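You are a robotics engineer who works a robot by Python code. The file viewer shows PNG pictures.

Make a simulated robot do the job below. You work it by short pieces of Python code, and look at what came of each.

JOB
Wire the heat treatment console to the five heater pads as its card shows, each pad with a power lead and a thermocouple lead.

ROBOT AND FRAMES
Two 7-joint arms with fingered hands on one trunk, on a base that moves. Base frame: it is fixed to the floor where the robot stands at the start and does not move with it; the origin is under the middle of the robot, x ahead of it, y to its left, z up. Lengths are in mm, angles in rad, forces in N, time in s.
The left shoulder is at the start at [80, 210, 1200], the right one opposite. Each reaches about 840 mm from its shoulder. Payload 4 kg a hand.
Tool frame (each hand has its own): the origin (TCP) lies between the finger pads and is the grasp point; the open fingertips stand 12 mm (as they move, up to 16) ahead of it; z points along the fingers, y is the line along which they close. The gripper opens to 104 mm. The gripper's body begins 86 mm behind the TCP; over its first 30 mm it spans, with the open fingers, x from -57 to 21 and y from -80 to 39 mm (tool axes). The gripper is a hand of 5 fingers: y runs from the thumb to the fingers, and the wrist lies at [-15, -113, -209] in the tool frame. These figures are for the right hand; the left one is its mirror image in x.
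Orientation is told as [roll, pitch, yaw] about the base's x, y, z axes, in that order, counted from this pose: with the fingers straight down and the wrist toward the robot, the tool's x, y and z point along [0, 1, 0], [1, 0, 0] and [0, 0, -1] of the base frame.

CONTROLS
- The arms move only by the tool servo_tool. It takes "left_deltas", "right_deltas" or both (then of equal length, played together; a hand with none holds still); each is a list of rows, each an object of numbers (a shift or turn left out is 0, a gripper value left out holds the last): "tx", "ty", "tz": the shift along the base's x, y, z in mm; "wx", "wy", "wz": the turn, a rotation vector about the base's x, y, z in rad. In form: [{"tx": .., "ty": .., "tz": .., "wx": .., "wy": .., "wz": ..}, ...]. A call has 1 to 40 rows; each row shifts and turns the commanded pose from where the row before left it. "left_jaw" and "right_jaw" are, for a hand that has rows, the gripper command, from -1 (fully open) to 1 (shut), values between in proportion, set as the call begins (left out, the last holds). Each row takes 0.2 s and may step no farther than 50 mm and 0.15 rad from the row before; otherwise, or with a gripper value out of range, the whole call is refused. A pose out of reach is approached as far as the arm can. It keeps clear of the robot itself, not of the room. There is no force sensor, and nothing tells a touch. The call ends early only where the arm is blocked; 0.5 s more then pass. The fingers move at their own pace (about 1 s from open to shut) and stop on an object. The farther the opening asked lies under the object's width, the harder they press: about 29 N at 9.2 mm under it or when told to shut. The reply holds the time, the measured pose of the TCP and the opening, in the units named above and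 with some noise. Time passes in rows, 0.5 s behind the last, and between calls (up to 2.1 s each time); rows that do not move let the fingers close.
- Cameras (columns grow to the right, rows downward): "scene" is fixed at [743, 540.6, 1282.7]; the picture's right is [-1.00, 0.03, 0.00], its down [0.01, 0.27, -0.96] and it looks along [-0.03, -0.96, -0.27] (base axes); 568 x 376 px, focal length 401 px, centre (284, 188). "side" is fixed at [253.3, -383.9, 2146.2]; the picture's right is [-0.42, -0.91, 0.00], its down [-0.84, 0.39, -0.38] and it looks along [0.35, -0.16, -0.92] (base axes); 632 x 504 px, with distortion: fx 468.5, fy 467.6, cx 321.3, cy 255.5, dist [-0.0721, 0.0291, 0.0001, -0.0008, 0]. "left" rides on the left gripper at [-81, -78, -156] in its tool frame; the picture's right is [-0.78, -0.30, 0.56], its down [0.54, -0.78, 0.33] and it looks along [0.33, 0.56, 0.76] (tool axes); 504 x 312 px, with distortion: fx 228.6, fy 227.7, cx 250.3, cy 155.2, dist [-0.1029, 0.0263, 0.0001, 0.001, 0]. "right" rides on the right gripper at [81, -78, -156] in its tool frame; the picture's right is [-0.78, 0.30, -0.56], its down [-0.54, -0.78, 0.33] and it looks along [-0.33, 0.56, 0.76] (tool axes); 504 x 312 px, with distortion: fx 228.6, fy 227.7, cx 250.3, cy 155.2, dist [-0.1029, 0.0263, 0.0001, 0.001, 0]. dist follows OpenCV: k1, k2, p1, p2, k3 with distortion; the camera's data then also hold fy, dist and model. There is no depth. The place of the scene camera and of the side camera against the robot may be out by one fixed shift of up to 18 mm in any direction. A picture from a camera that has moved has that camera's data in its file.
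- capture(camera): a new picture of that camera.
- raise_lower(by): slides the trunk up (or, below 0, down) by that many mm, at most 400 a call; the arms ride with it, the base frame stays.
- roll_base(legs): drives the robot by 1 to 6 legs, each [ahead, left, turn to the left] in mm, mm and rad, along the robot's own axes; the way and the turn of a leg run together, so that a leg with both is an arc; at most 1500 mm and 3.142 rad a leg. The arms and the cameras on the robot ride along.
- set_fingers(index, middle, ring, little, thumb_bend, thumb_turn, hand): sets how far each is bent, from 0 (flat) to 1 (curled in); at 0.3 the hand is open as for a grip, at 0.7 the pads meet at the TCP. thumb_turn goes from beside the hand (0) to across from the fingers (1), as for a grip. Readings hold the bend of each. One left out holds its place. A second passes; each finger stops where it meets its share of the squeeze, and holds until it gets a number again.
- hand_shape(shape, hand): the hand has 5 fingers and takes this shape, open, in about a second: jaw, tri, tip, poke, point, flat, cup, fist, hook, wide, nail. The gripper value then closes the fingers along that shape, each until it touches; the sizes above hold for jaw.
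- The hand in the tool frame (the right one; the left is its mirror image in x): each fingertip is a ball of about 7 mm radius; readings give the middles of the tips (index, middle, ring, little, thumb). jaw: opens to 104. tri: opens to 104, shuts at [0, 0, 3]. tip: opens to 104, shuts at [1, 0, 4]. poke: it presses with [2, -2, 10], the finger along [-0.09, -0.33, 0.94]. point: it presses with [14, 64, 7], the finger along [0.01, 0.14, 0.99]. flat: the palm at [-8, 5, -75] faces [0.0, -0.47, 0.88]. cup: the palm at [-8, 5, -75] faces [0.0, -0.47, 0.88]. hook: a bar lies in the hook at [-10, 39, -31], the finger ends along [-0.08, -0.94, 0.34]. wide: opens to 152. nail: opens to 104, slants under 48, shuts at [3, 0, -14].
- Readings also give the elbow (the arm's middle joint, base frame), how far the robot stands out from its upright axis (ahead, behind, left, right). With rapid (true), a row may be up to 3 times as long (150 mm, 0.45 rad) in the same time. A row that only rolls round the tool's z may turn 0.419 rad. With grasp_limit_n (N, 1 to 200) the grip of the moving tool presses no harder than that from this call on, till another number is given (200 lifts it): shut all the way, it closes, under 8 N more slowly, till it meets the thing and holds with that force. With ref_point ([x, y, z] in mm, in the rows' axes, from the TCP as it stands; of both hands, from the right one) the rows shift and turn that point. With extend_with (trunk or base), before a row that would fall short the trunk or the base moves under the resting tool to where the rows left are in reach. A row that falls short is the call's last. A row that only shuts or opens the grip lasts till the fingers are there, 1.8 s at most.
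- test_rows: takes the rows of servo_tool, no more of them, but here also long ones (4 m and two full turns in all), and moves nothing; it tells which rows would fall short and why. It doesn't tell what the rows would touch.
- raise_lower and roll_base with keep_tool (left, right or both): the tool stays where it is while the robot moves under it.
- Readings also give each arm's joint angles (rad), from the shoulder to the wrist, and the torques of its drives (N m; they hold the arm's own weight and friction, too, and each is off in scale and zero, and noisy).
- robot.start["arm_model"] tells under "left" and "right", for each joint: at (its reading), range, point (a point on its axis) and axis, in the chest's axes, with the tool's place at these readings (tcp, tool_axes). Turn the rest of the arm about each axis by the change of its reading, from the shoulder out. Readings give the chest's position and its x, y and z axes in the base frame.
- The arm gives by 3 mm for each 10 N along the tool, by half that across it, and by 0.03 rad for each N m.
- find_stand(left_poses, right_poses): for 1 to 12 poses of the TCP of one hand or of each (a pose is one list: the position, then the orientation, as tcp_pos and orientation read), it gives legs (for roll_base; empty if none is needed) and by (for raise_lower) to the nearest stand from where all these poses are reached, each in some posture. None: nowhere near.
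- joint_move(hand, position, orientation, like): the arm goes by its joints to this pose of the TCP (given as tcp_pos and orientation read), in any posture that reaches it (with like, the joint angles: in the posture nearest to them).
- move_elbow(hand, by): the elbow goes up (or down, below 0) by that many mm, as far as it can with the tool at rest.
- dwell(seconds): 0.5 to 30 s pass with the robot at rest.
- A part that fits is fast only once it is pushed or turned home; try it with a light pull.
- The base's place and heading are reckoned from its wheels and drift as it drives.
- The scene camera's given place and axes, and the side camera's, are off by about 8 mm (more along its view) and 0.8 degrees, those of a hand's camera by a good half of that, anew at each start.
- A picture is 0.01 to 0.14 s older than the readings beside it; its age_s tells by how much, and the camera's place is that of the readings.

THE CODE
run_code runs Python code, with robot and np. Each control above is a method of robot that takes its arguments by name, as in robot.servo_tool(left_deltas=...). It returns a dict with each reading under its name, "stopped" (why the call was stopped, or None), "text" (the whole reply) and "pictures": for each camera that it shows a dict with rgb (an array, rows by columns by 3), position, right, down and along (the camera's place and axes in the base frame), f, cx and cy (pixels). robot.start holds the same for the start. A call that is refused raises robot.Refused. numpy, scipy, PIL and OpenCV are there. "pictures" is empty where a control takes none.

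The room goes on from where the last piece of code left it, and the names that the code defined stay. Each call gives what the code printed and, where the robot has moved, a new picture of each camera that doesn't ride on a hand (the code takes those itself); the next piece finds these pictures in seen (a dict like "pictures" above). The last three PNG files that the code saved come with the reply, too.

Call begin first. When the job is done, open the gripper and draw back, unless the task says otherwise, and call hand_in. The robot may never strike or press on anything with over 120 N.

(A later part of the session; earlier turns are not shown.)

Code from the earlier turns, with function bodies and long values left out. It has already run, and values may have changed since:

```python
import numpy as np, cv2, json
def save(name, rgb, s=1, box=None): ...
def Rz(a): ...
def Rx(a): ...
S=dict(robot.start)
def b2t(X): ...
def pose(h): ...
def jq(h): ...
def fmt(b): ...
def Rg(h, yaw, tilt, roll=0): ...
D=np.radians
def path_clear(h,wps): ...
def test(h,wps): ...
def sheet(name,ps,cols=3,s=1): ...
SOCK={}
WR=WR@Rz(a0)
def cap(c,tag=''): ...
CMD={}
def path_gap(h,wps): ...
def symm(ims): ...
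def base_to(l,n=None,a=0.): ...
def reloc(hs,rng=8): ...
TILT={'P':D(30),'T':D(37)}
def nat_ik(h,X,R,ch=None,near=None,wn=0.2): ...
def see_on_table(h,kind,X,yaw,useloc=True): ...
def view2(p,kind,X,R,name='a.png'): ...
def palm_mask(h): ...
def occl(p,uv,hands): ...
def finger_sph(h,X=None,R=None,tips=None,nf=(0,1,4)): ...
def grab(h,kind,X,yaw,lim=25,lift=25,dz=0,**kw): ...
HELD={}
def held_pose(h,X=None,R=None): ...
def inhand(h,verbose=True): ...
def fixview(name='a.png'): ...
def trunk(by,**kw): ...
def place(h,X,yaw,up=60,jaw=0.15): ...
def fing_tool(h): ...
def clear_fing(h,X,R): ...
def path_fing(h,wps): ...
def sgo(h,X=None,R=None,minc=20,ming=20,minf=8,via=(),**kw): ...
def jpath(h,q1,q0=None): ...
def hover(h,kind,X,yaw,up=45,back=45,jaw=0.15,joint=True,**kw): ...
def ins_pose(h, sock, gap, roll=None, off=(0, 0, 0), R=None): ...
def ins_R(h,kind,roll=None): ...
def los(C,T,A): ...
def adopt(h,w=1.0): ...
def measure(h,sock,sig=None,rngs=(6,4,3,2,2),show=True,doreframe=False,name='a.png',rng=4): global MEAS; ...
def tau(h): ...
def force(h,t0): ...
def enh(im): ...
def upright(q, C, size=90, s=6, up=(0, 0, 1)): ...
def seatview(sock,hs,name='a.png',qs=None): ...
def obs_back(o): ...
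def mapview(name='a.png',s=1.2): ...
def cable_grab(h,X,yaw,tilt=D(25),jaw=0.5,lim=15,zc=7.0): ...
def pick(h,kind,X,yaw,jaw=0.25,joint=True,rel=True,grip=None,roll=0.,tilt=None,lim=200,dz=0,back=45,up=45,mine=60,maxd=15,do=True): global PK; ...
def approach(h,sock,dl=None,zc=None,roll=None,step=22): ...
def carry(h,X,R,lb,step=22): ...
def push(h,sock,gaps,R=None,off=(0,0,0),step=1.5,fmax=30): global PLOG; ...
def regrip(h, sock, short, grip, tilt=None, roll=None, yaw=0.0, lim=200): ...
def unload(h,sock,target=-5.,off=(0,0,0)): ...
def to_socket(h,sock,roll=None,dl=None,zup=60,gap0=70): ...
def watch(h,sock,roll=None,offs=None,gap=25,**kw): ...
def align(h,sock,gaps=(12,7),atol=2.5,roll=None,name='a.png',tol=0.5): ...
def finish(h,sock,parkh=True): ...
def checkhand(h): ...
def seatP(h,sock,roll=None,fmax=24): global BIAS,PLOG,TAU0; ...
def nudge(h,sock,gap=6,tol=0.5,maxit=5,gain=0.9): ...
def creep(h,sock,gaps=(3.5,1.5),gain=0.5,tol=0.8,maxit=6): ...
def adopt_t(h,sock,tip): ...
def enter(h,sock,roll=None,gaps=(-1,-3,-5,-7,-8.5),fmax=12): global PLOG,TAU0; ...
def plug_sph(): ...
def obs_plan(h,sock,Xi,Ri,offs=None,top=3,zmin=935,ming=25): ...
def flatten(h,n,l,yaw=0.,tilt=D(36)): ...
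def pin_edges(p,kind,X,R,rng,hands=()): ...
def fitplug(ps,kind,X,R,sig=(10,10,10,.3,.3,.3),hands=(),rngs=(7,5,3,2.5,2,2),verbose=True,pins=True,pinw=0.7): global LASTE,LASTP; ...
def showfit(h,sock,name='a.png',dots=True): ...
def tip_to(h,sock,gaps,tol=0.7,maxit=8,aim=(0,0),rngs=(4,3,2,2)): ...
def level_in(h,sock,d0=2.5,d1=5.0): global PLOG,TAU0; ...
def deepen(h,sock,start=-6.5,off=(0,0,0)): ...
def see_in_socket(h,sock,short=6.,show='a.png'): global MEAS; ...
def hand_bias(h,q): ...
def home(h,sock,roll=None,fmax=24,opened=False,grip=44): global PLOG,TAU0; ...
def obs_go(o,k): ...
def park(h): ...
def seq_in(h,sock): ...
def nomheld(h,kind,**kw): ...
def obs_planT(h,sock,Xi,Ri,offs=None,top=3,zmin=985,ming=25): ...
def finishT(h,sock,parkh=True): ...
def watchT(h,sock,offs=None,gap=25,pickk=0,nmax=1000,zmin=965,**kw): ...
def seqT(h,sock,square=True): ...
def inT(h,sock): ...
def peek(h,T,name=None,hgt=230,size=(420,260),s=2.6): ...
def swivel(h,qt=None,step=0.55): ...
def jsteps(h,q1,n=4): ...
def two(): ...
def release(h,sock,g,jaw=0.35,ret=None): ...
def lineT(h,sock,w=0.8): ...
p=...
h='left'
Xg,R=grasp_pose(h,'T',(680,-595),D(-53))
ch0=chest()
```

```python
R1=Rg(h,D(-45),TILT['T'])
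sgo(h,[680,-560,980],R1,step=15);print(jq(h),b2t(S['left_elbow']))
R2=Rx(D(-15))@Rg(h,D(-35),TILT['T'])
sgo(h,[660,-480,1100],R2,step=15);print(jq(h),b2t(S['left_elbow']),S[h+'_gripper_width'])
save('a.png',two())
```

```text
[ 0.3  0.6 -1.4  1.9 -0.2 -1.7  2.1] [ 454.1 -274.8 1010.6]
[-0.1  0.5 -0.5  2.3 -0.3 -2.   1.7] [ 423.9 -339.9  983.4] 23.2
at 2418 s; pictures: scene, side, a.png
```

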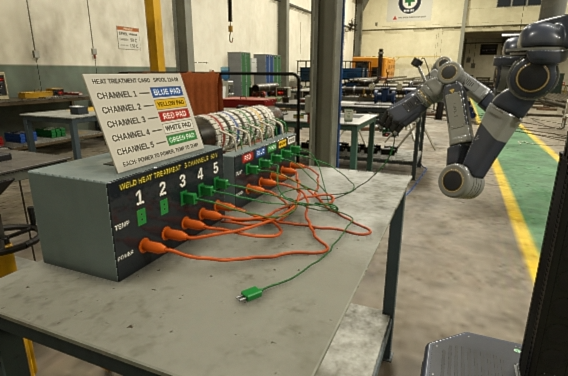

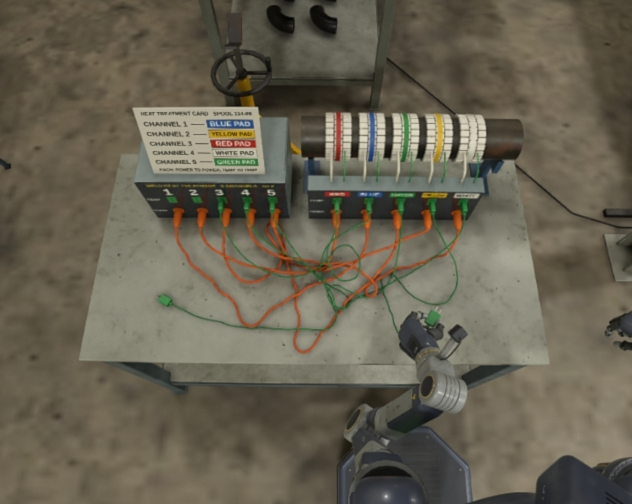

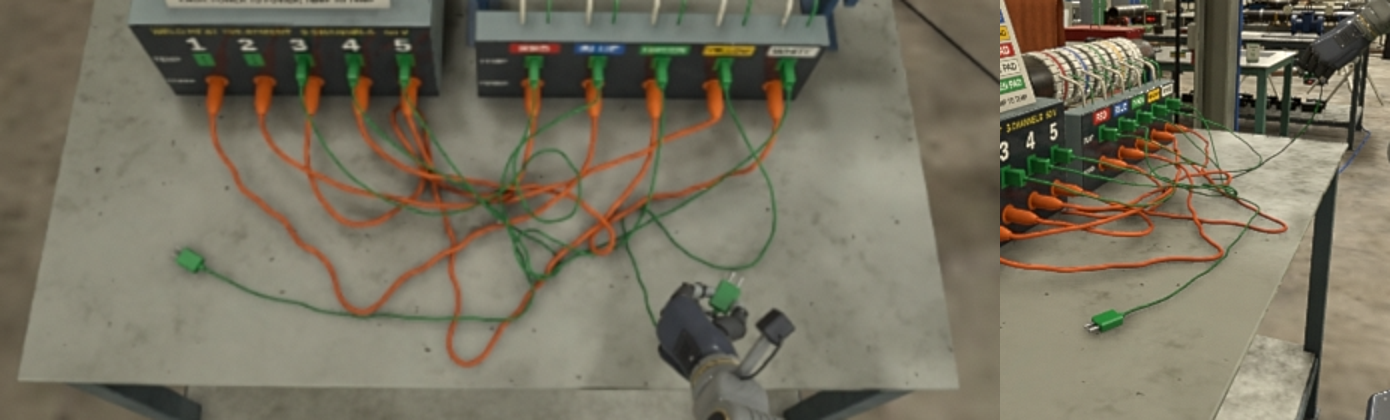

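```python
print(b2t(np.zeros(3)),WR)
b=nat_ik(h,*CMD[h]);print(fmt(b))
print([ (j['range']) for j in robot.start['arm_model']['left']['joints']] if 'joints' in robot.start['arm_model']['left'] else robot.start['arm_model']['left'].keys())
print({k:S[k] for k in S if 'out' in k or 'stand' in k})
```

```text
[-9.9 -8.5 -0.3] [[ 0.9  0.5  0. ]
 [-0.5  0.9  0. ]
 [ 0.   0.   1. ]]
q=[0.55, 1.33, -1.47, 2.28, 0.58, -1.87, 2.76] m=0.14 cl=272 cb=73 el=[538.0, -167.0, 1184.0]
dict_keys(['at', 'range', 'point', 'axis', 'slides', 'tcp', 'tool_axes'])
{'stands out': [464.0, 270.0, 280.0, 542.0], "right joints allow a turn about the tool's z of": [1.396, -1.396], "left joints allow a turn about the tool's z of": [5.76, 0.0], 'right hand out of reach, approached as far as the arm can': 'row 1'}
at 2418 s; pictures: none, as the robot has not moved
```

```python
R3=Rx(D(-40))@Rg(h,D(-25),TILT['T'])
sgo(h,[760,-480,1100],R3,step=15);print(jq(h),b2t(S['left_elbow']),S[h+'_gripper_width'])
base_to(-400,100);im1=two()
base_to(-230,100);im2=two()
print(pose(h)[0],S[h+'_gripper_width'])
save('a.png',np.vstack([im1,im2]))
```

```text
[-0.1  0.6 -0.2  2.   0.  -1.8  2. ] [ 444.5 -347.   993.1] 22.7
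base [98.68, -398.794, 0.002] dt 3.2
base [103.555, -228.049, -0.005] dt 2.9
[ 642.8 -172.1 1099.7] 22.7
at 2426 s; pictures: scene, side, a.png
```

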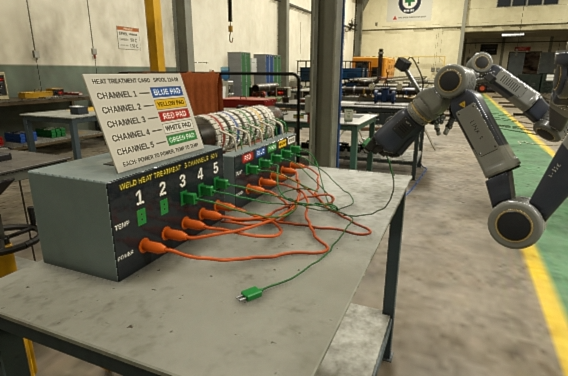

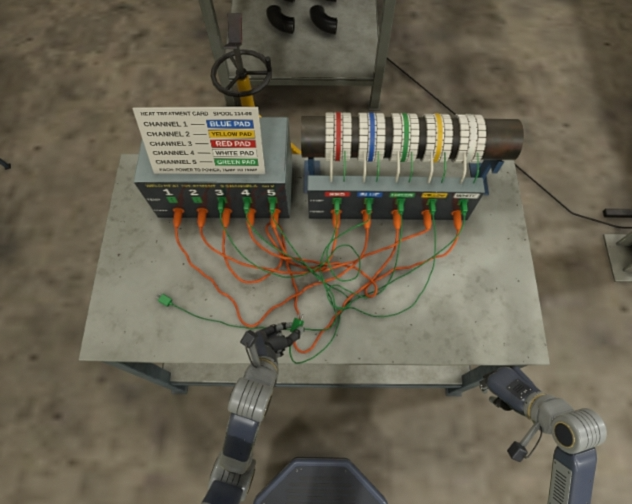

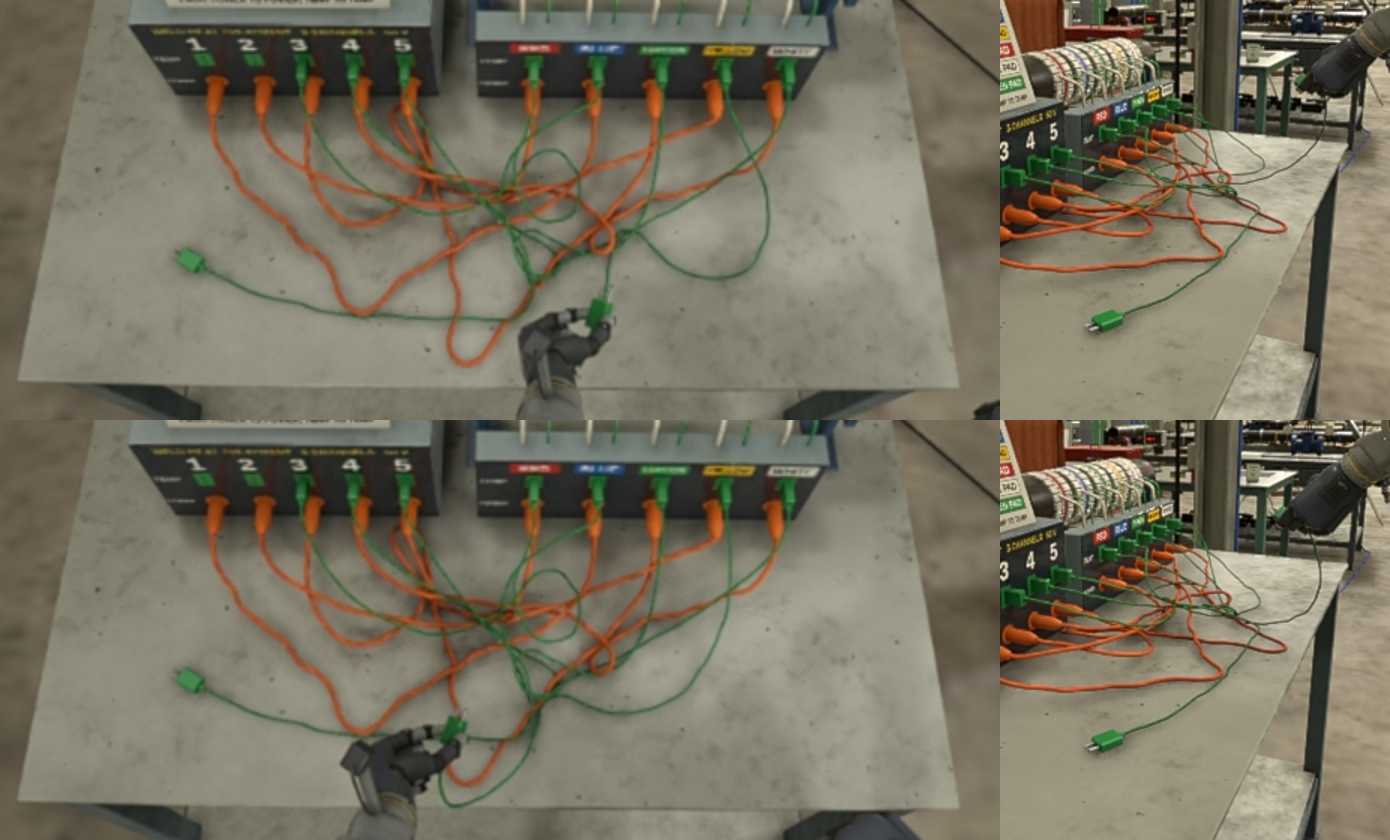

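```python
base_to(-90,130);im1=two()
base_to(40,190);im2=two()
print(pose(h)[0],S[h+'_gripper_width'])
save('a.png',np.vstack([im1,im2]));mapview('b.png')
```

```text
base [129.163, -94.663, -0.01] dt 2.7
base [188.874, 41.181, -0.012] dt 2.9
[ 728.9  102.6 1099.1] 24.2
at 2433 s; pictures: scene, side, a.png, b.png
```

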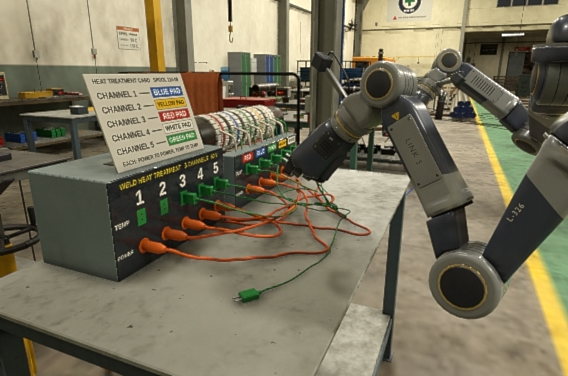

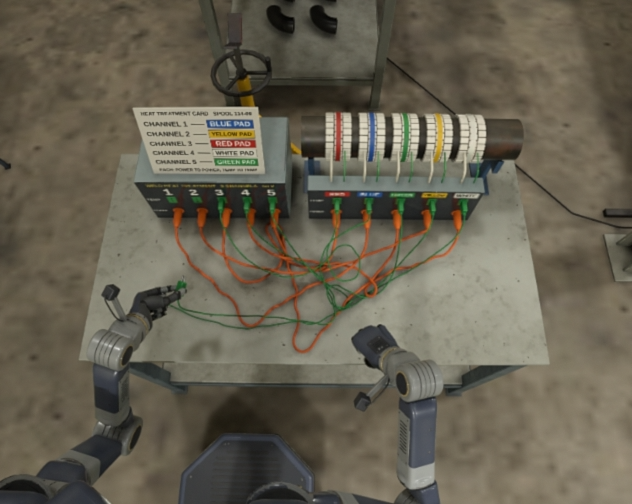

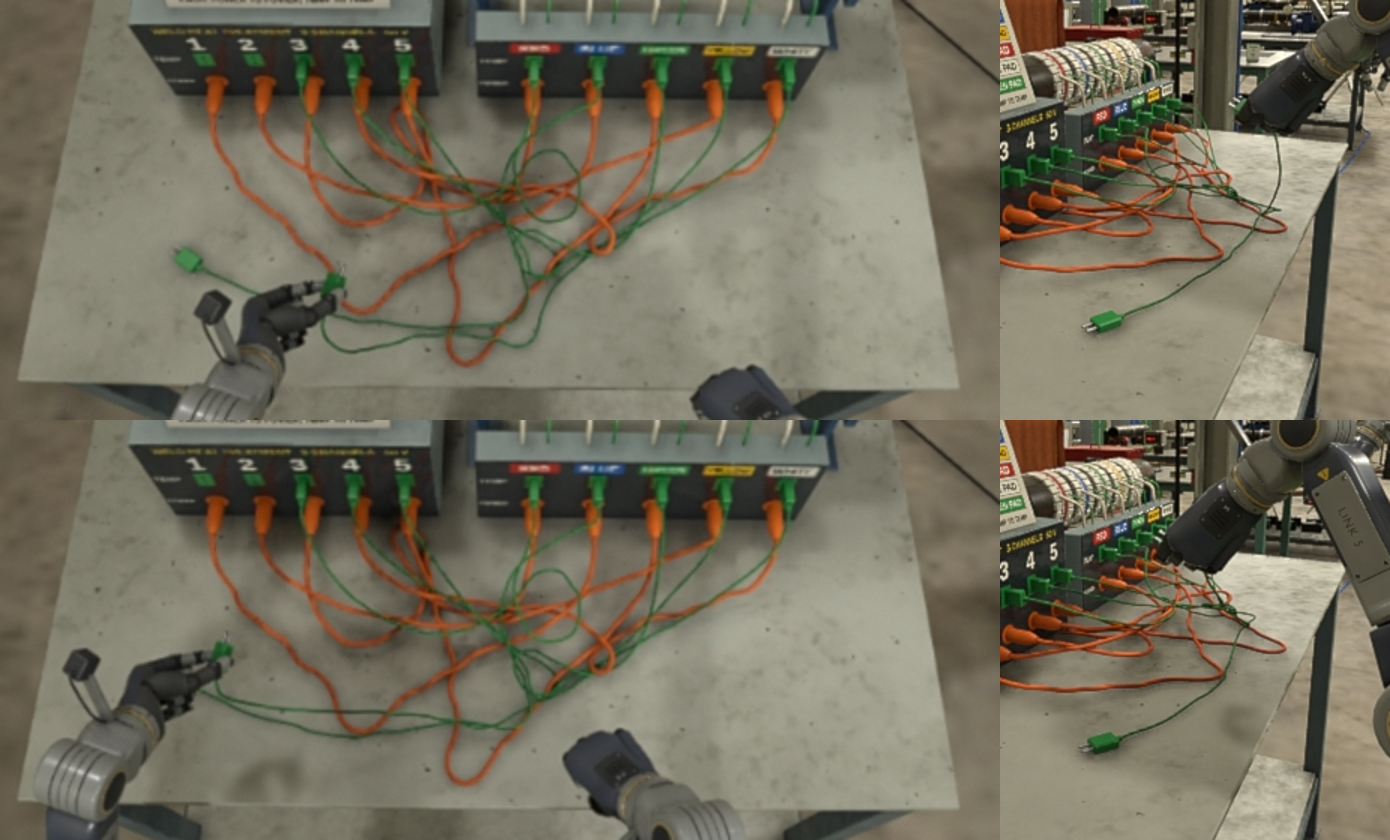

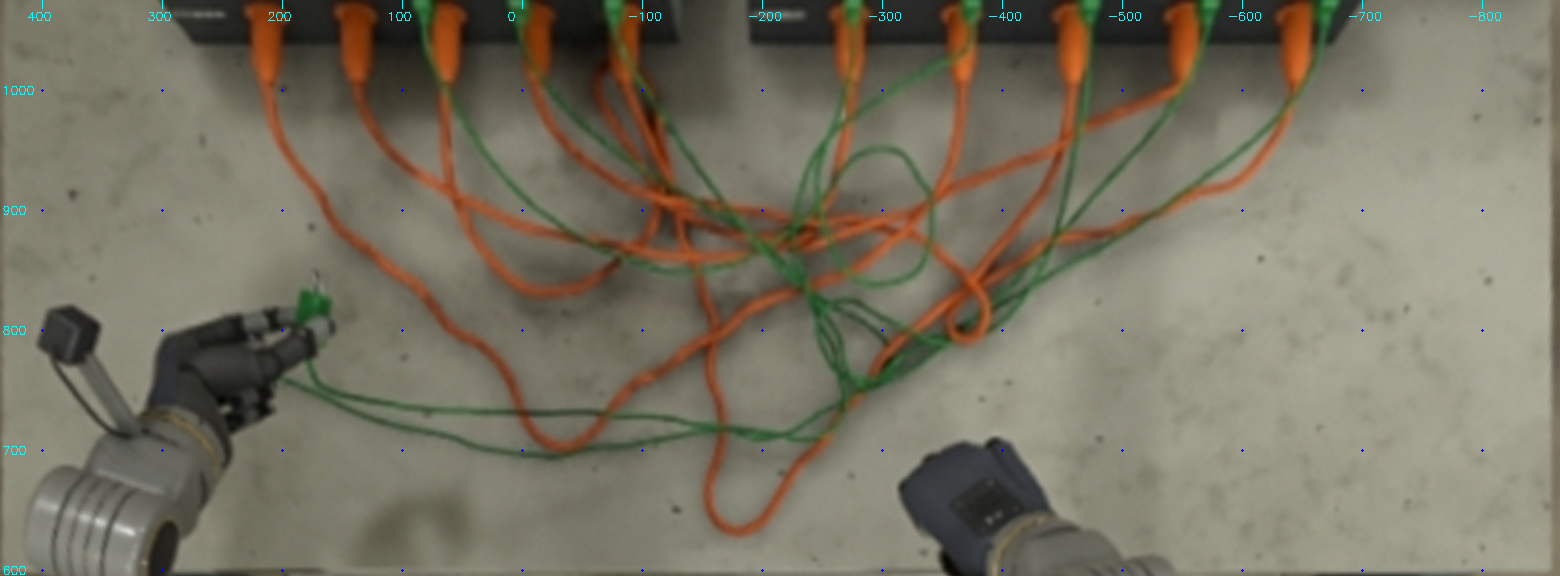

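```python
X,R=CMD[h];sgo(h,[800,70,1040],R,step=15)
print(S[h+'_gripper_width'])
p,im=peek('right',(790,-320),'a.png',hgt=220,size=(420,260),s=3)
save('b.png',p['rgb'],2.5)
```

```text
23.3
Traceback (most recent call last):
  File "code240", line 3, in <module>
    p,im=peek('right',(790,-320),'a.png',hgt=220,size=(420,260),s=3)
         ~~~~^^^^^^^^^^^^^^^^^^^^^^^^^^^^^^^^^^^^^^^^^^^^^^^^^^^^^^^
  File "code151", line 4, in peek
    c=[k for k in c if k[3][1][5]<0 and k[1][2]>985];k=c[0]
                                                       ~^^^
IndexError: list index out of range
at 2435 s; pictures: scene, side
```

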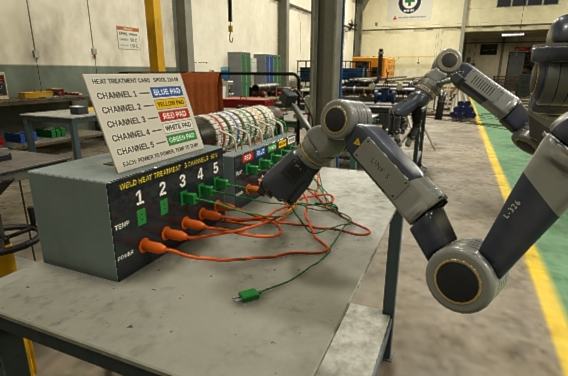

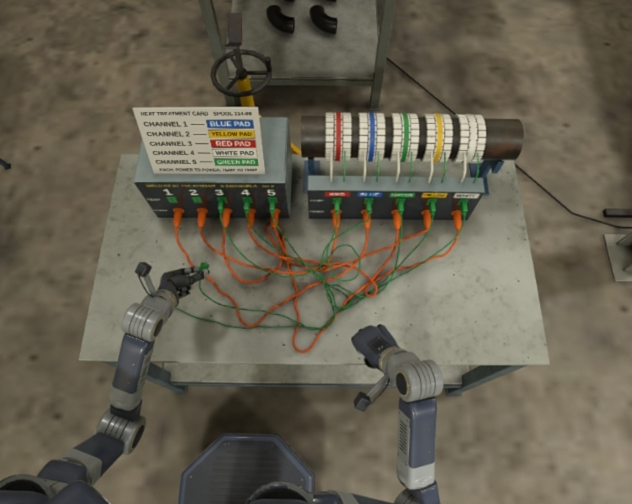

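```python
X,R=CMD[h];sgo(h,X+[-45,15,0],R,step=15)
base_to(0,260)
print(pose(h)[0],jq(h),S[h+'_gripper_width'])
for hg in (240,280,320):
    try:
        p,im=peek('right',(790,-310),'a.png',hgt=hg,size=(420,260),s=3);break
    except IndexError: print('none',hg)
save('b.png',p['rgb'],2.5)
```

```text
base [259.771, -0.122, -0.008] dt 2.8
[ 827.2   45.6 1041. ] [-0.1  0.5 -0.2  1.8 -0.  -1.5  2. ] 23.3
at 2442 s; pictures: scene, side, a.png, b.png
```

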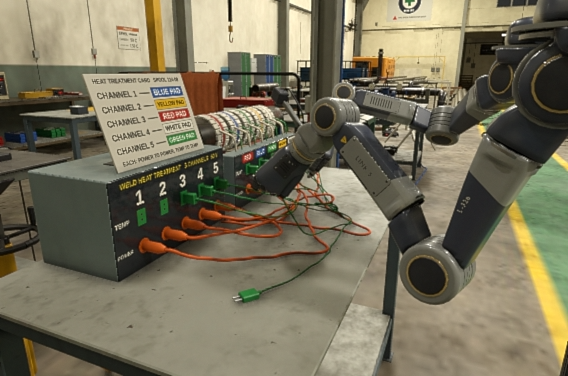

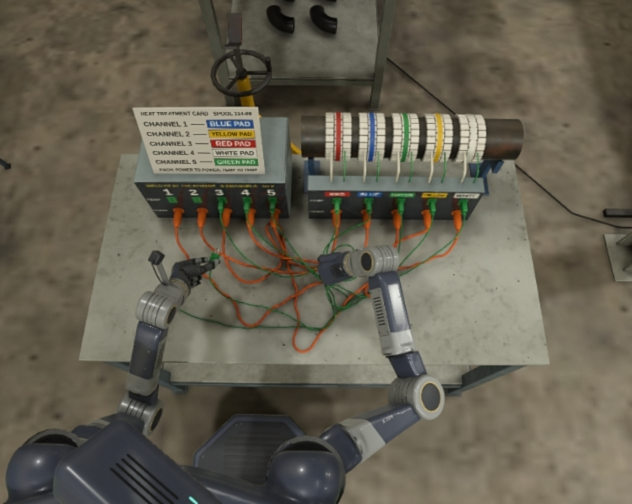

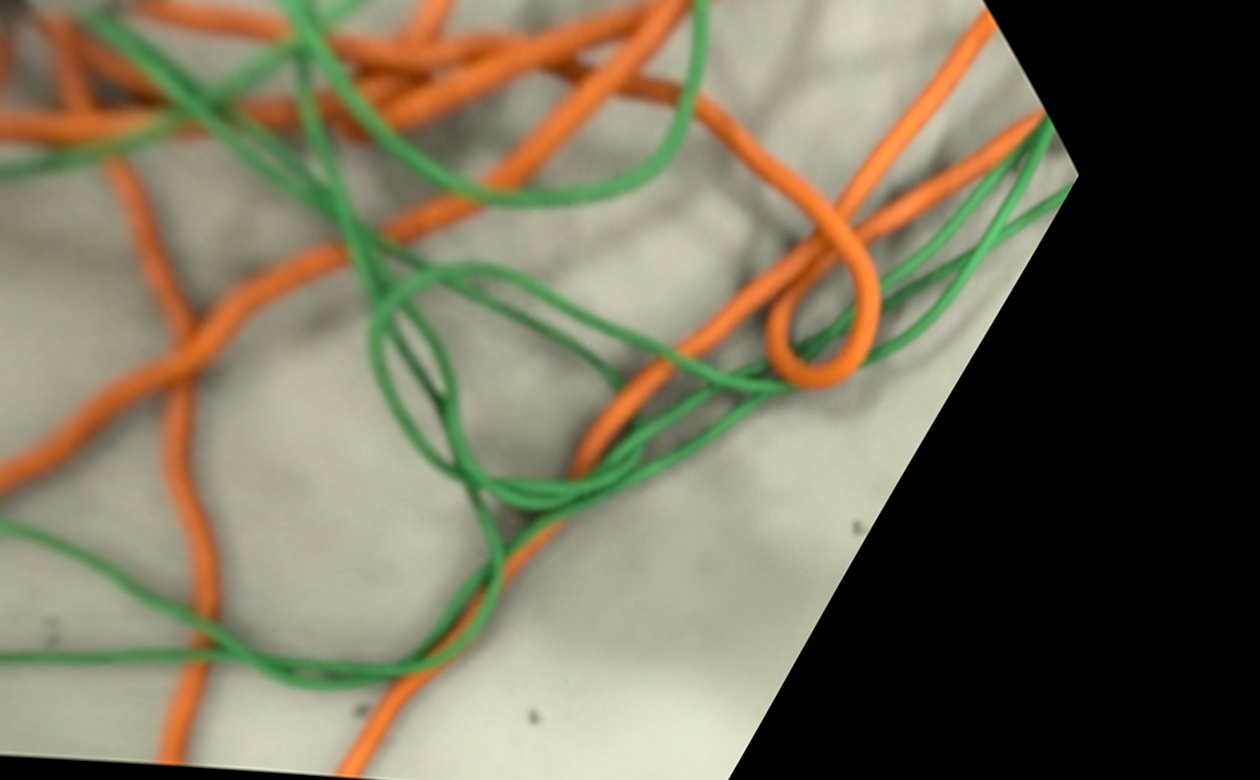

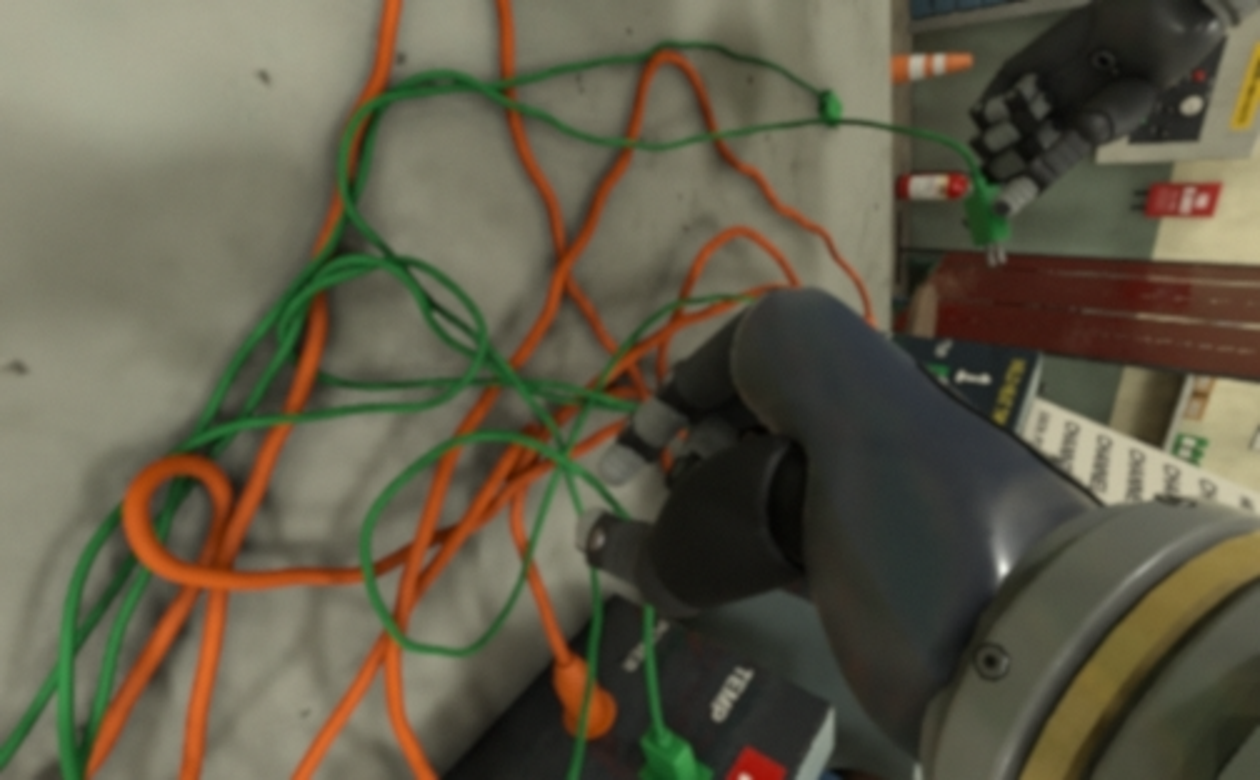

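```python
park('right');sock='T2'
X,R=ins_pose(h,sock,70);print(X)
carry(h,X+[-25,-20,70],R,SOCK[sock][1]+10)
print(pose(h)[0],jq(h),S[h+'_gripper_width'],S[h+'_fingertips'])
save('a.png',two());mapview('b.png');save('c.png',cap(h)['rgb'],2)
```

```text
[934.6 130.2 974.7]
base [320.565, 140.203, -0.013] dt 3.2
[ 907.9  110.6 1046.2] [-0.3  0.5  0.1  1.6  0.5 -1.4  2.5] 23.3 [[0.3, 15.9, 3.2], [7.8, -3.4, -59.1], [25.3, -3.8, -65.9], [37.1, -4.5, -69.9], [-0.5, -17.1, 3.6]]
at 2452 s; pictures: scene, side, a.png, b.png, c.png
```

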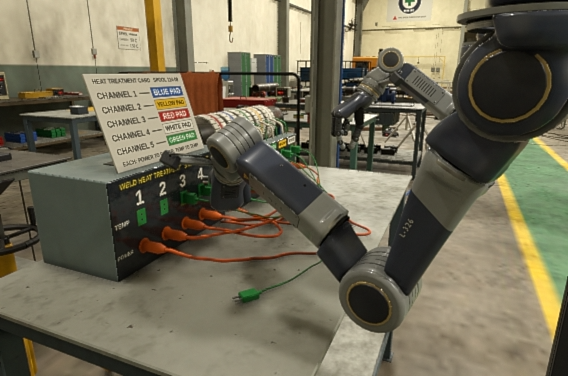

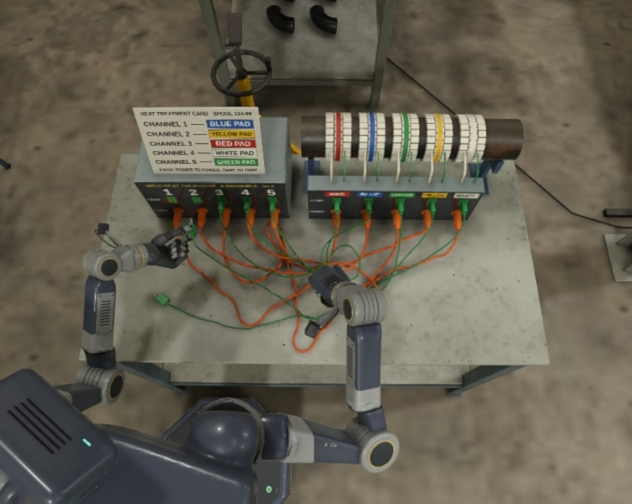

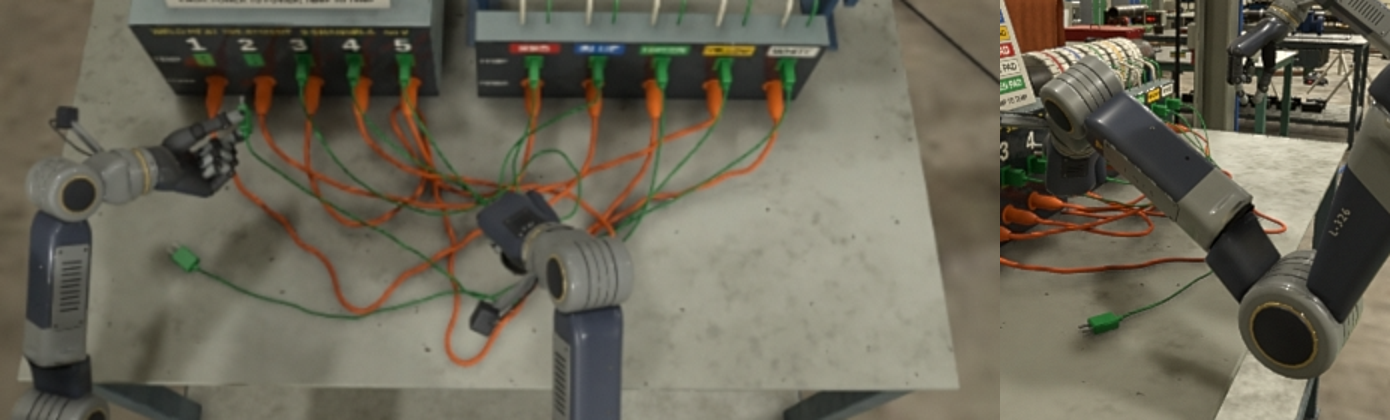

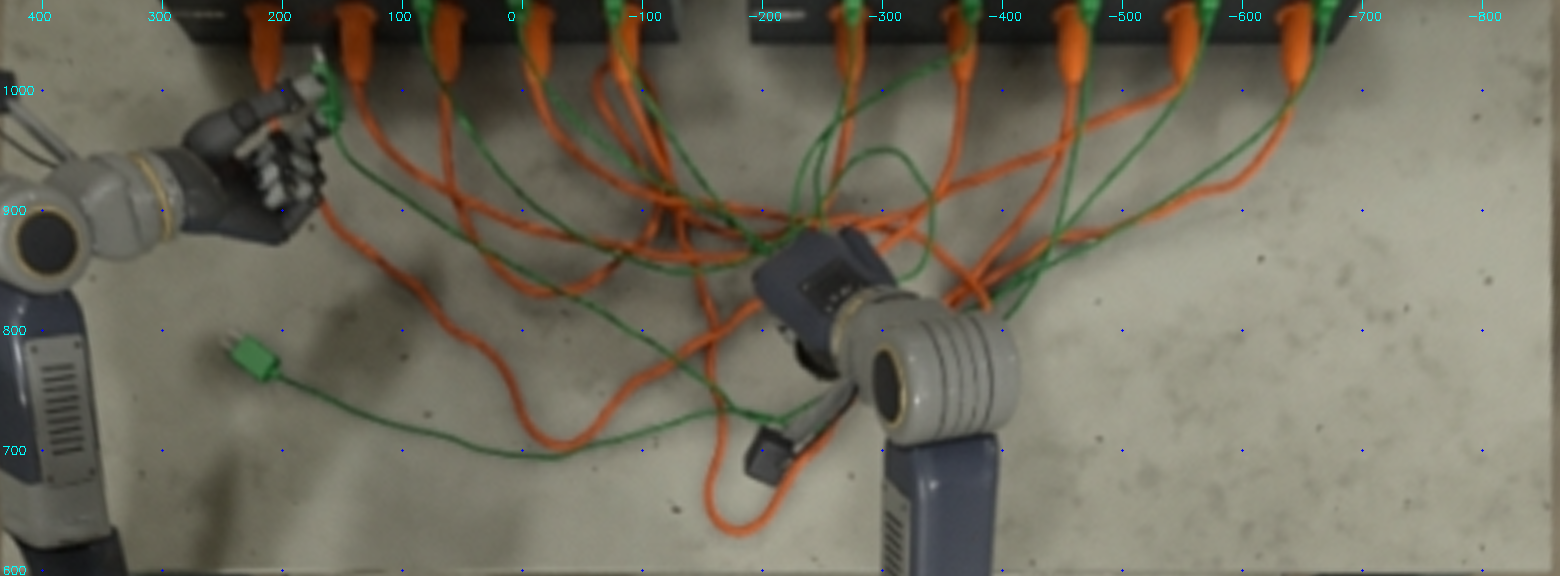

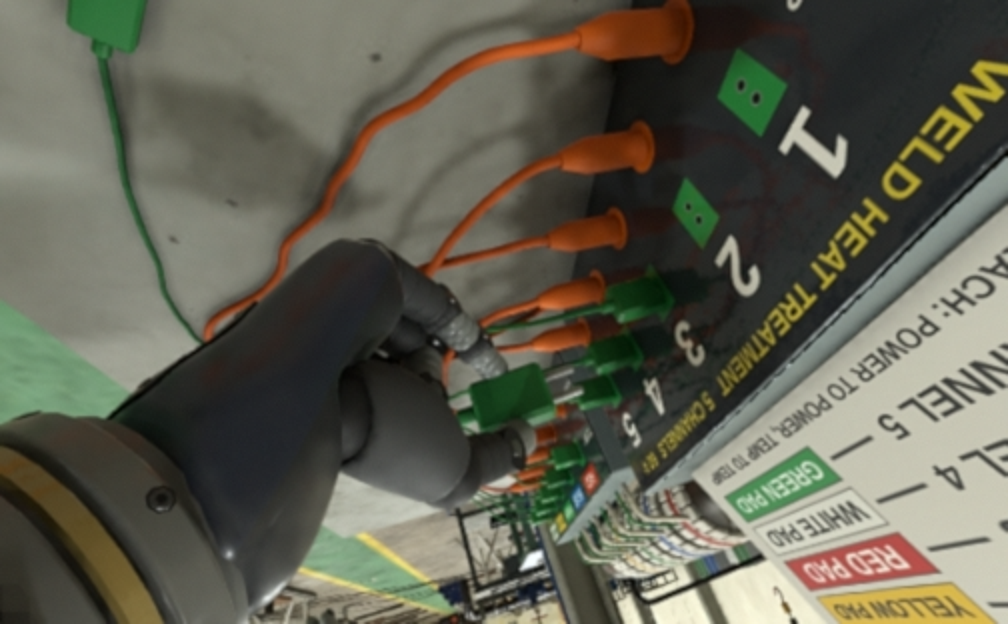

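```python
reloc([h],rng=14)
im,Xf,Rf=inhand(h);save('c.png',im)
p,im=peek('right',(780,-250),'a.png',hgt=240,size=(460,280),s=2.8)
save('b.png',p['rgb'],2.5)
```

```text
loc2 left 13  med 0.12 max 0.59 [-1.9  1.5  1.4] [ 1.4 -0.3  1.1]
reframe [ 1.6 -1.8 -0.4] yaw -0.0008
in hand: shift [ 0.1 -1.4  4.3] turn deg [ 0.8 -9.6 -1.1] edges 57 w 23.3
at 2456 s; pictures: scene, side, c.png, a.png, b.png
```

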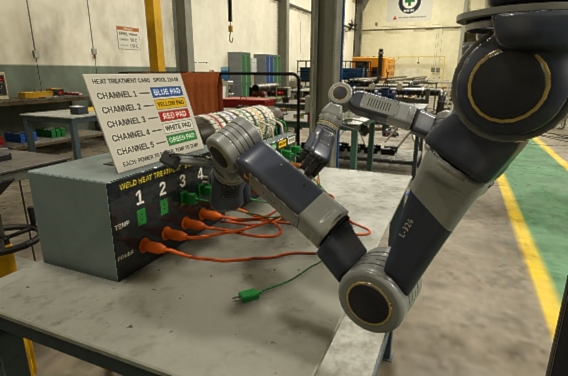

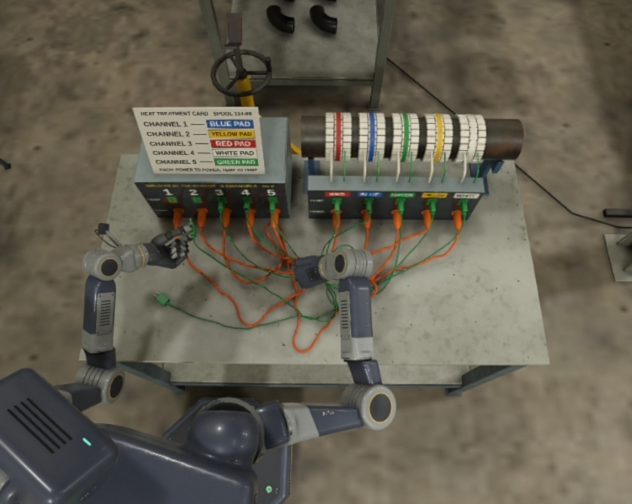

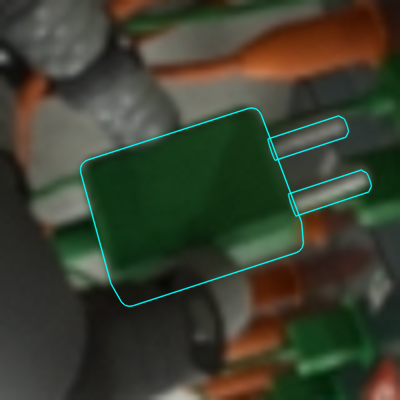

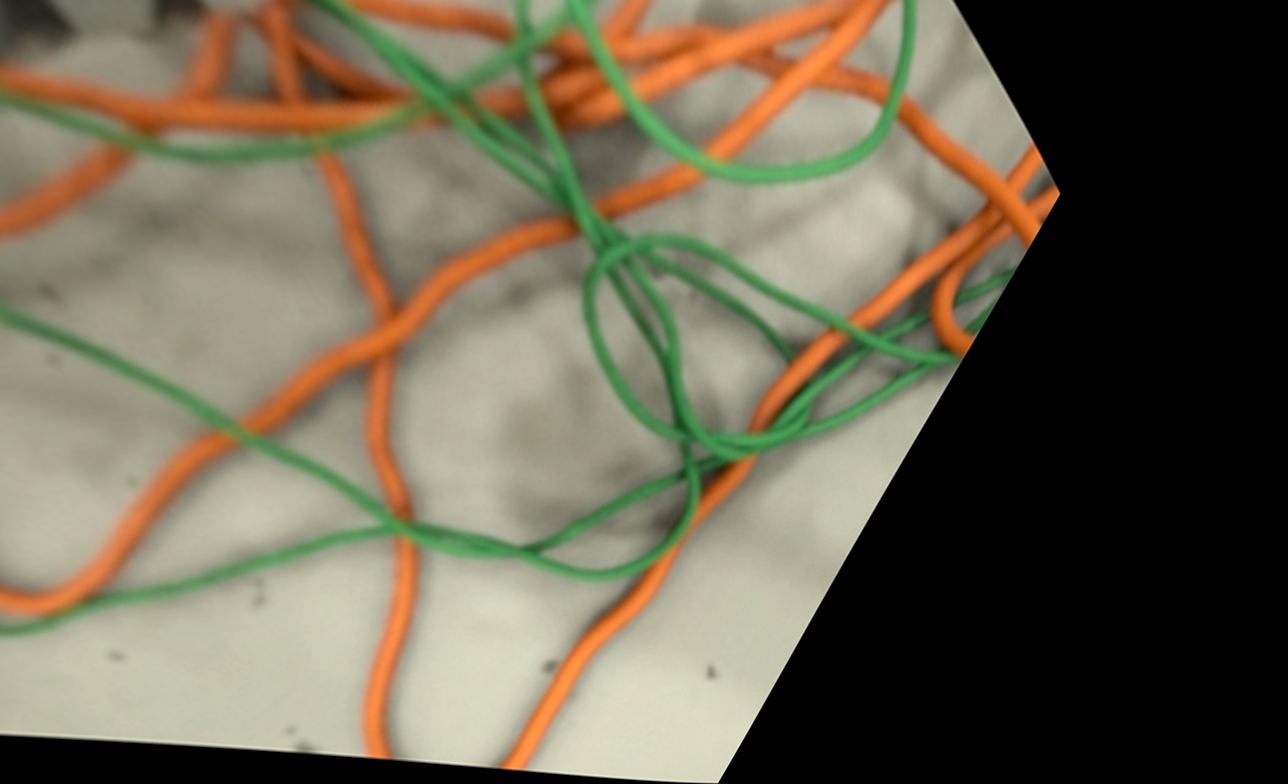

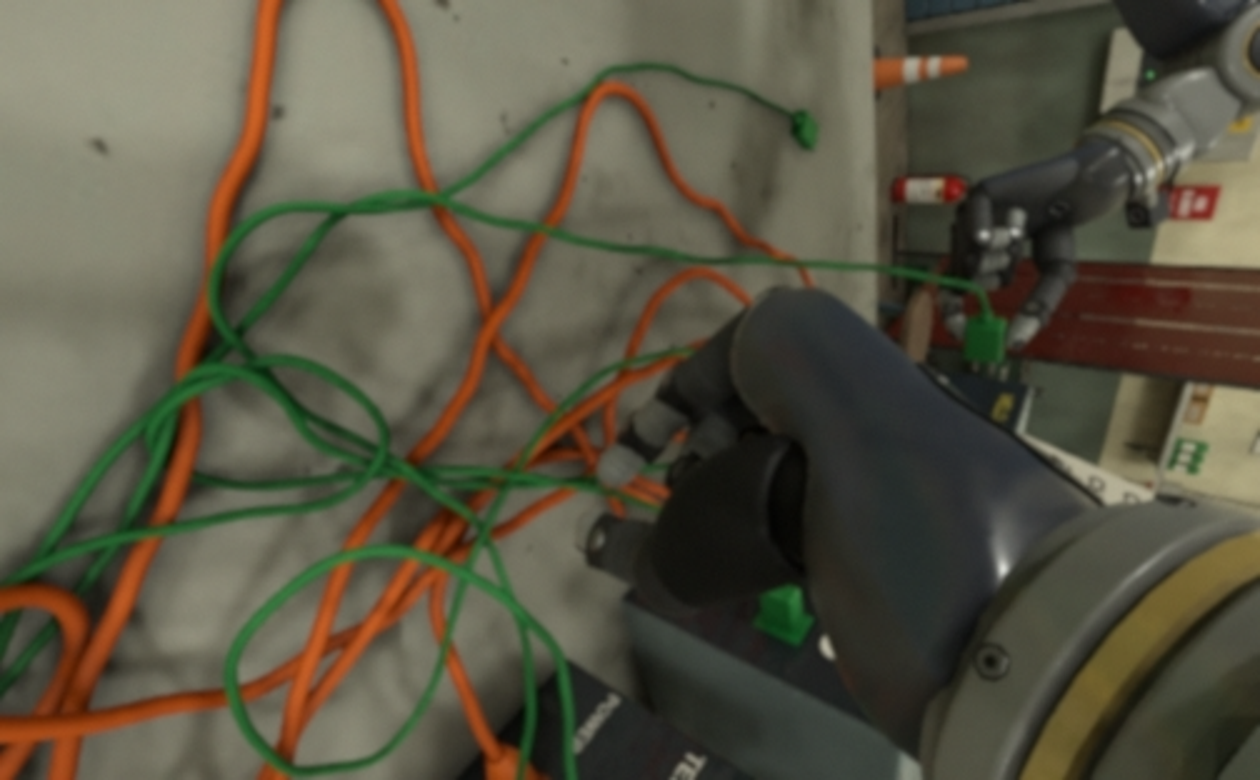

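```python
park('right')
X0,R0_=CMD[h]
Rp=Rz(D(62))@R0_
wps=[(X0+[-20,0,0],Rp),(np.array([925,225,1030.]),Rp)]
print(test(h,wps)['text'][:300]);print(path_clear(h,wps),path_fing(h,wps),path_gap(h,wps))
print(fmt(nat_ik(h,*wps[1])))
```

```text
left hand would fall short: row 4, 5 (row 4: joint 7 at its end (1 is at the shoulder); short by 3.0 mm and 0.122 rad; another posture of the arm reaches the last pose; with extend_with the robot looks for a place from which the rows are in reach)
left fingertips at the last pose, as now bent (base 
126.6974972413741 104.29262280909336 208.99630309951812
q=[0.08, 0.57, -0.77, 1.64, -0.3, -1.43, -2.29] m=0.57 cl=90 cb=48 el=[548.0, 373.0, 997.0]
at 2458 s; pictures: scene, side
```

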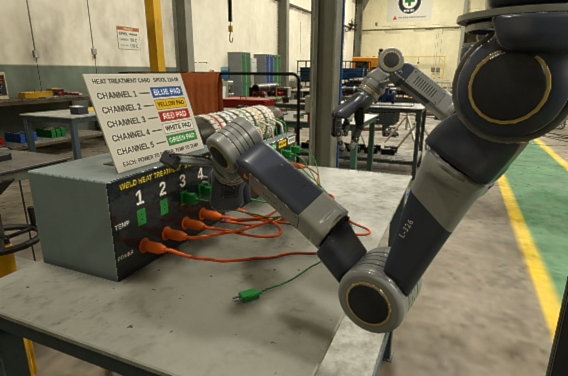

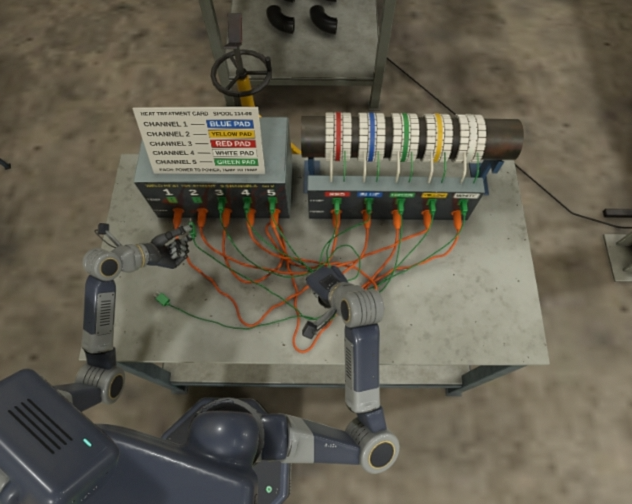

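```python
for yw in (25,30,35,40,45):
  for rl in (0,20):
    Rp=Rz(D(yw))@Rx(D(rl))@R0_
    wps=[(X0+[-10,0,0],Rp),(np.array([935,205,1030.]),Rp)]
    print(yw,rl,test(h,wps)['text'][:120].replace('\n',' '))
```

```text
25 0 every row is in reach left fingertips at the last pose, as now bent (base frame): [[942.0, -246.0, 1011.0], [900.0, -199
25 20 every row is in reach left fingertips at the last pose, as now bent (base frame): [[942.0, -240.0, 1011.0], [900.0, -203
30 0 every row is in reach left fingertips at the last pose, as now bent (base frame): [[942.0, -245.0, 1011.0], [896.0, -203
30 20 every row is in reach left fingertips at the last pose, as now bent (base frame): [[942.0, -239.0, 1011.0], [896.0, -207
35 0 every row is in reach left fingertips at the last pose, as now bent (base frame): [[942.0, -245.0, 1011.0], [893.0, -207
35 20 every row is in reach left fingertips at the last pose, as now bent (base frame): [[942.0, -239.0, 1011.0], [893.0, -211
40 0 every row is in reach left fingertips at the last pose, as now bent (base frame): [[943.0, -245.0, 1011.0], [890.0, -211
40 20 every row is in reach left fingertips at the last pose, as now bent (base frame): [[941.0, -239.0, 1011.0], [891.0, -215
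45 0 every row is in reach left fingertips at the last pose, as now bent (base frame): [[943.0, -245.0, 1011.0], [887.0, -216
45 20 every row is in reach left fingertips at the last pose, as now bent (base frame): [[941.0, -239.0, 1011.0], [888.0, -219
at 2458 s; pictures: scene, side
```

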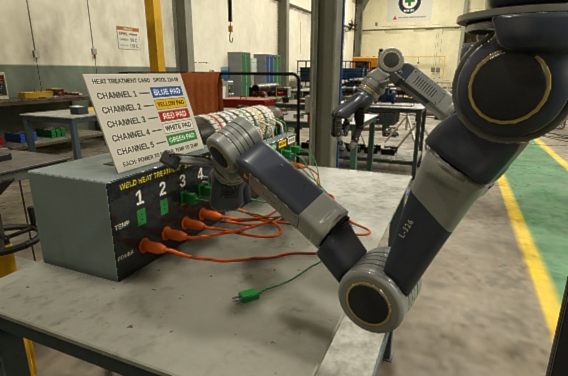

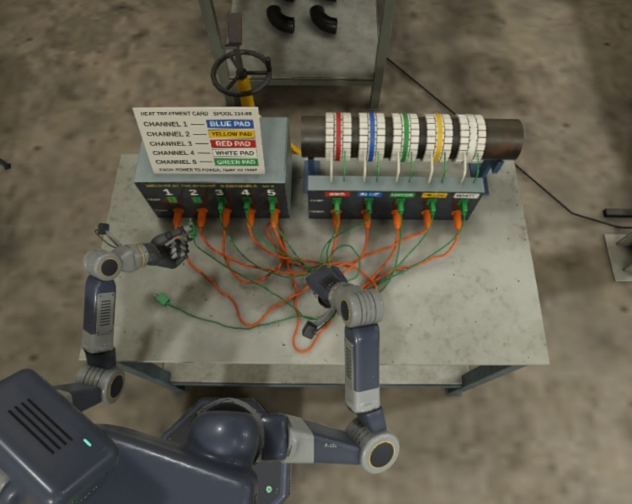

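```python
Rp=Rz(D(45))@R0_
sgo(h,X0+[-10,0,0],Rp,step=10,hold=2)
ims=[]
for Xw in ([925,150,1025],[950,185,1015]):
    sgo(h,Xw,Rp,step=8,hold=2);im,Xf,Rf=inhand(h);ims.append(im)
sheet('c.png',ims,2);save('a.png',two())
```

```text
in hand: shift [ 0.1 -1.2  4.4] turn deg [ 4.7 -9.3 -0.1] edges 50 w 23.0
in hand: shift [ 0.1 -1.1  4.6] turn deg [ 10.7 -10.6   0.3] edges 57 w 23.0
at 2465 s; pictures: scene, side, c.png, a.png
```

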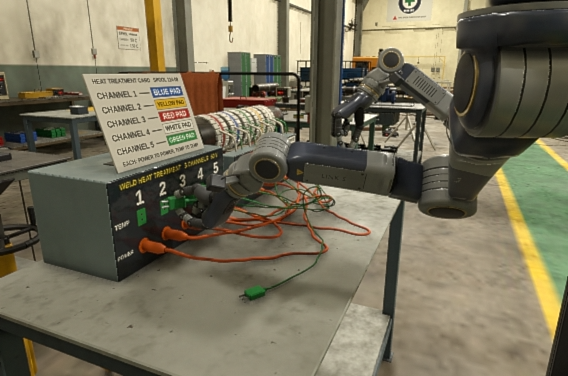

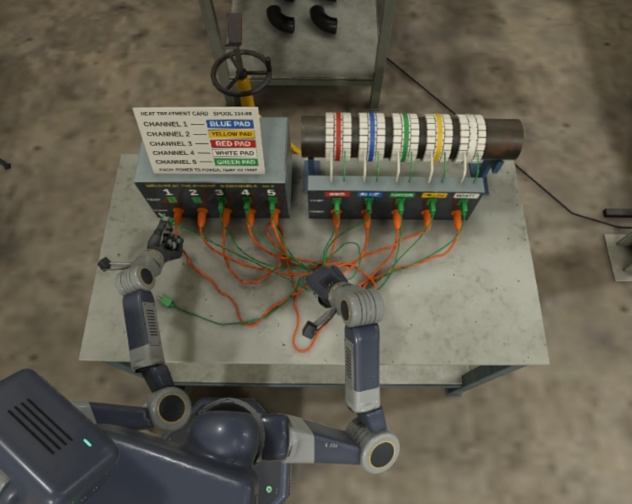

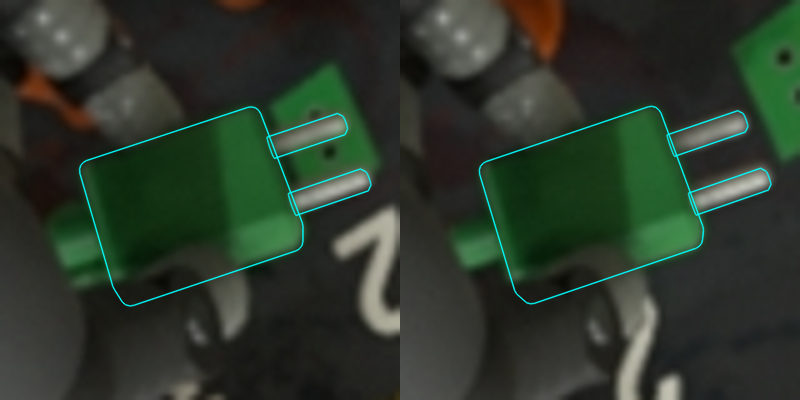

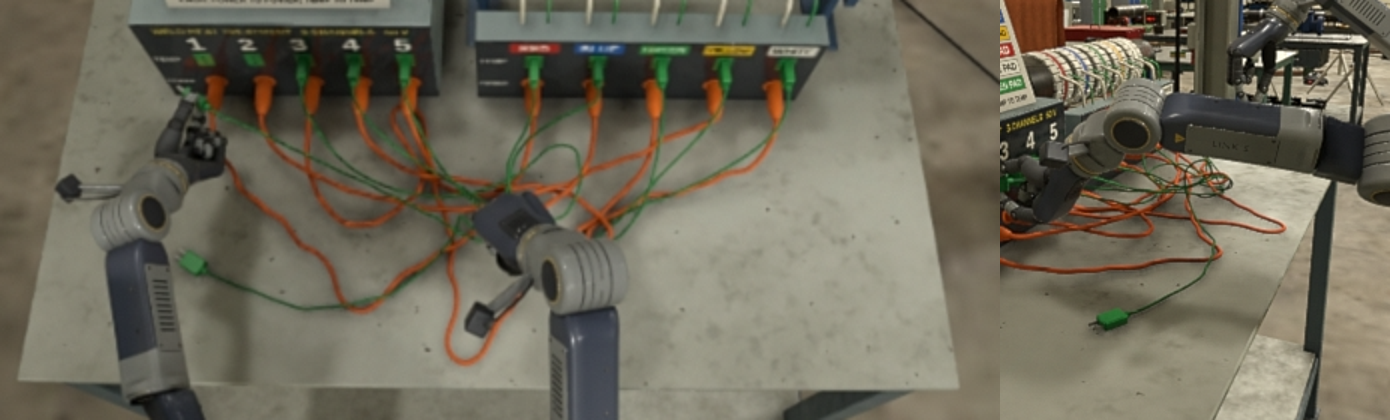

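```python
print(jq(h),b2t(S['left_elbow']))
sgo(h,[915,135,1035],Rp,step=10)
sgo(h,[910,125,1040],R0_,step=10,rot=0.08,hold=2)
print(jq(h),b2t(S['left_elbow']))
im,Xf,Rf=inhand(h);save('c.png',im);save('a.png',two())
print(fmt(nat_ik(h,*CMD[h])))
```

```text
[-1.3  1.   1.5  1.6 -0.5 -0.8  2.6] [ 456.   107.5 1086.4]
[-1.   0.9  1.3  1.6 -0.  -1.6  1.9] [ 519.5  139.1 1076.1]
in hand: shift [1.6 1.8 0.5] turn deg [  0.4 -11.9   0.5] edges 49 w 23.2
q=[0.24, 0.57, -0.57, 1.59, 0.75, -1.23, 2.67] m=0.33 cl=93 cb=58 el=[541.0, 393.0, 997.0]
at 2469 s; pictures: scene, side, c.png, a.png
```

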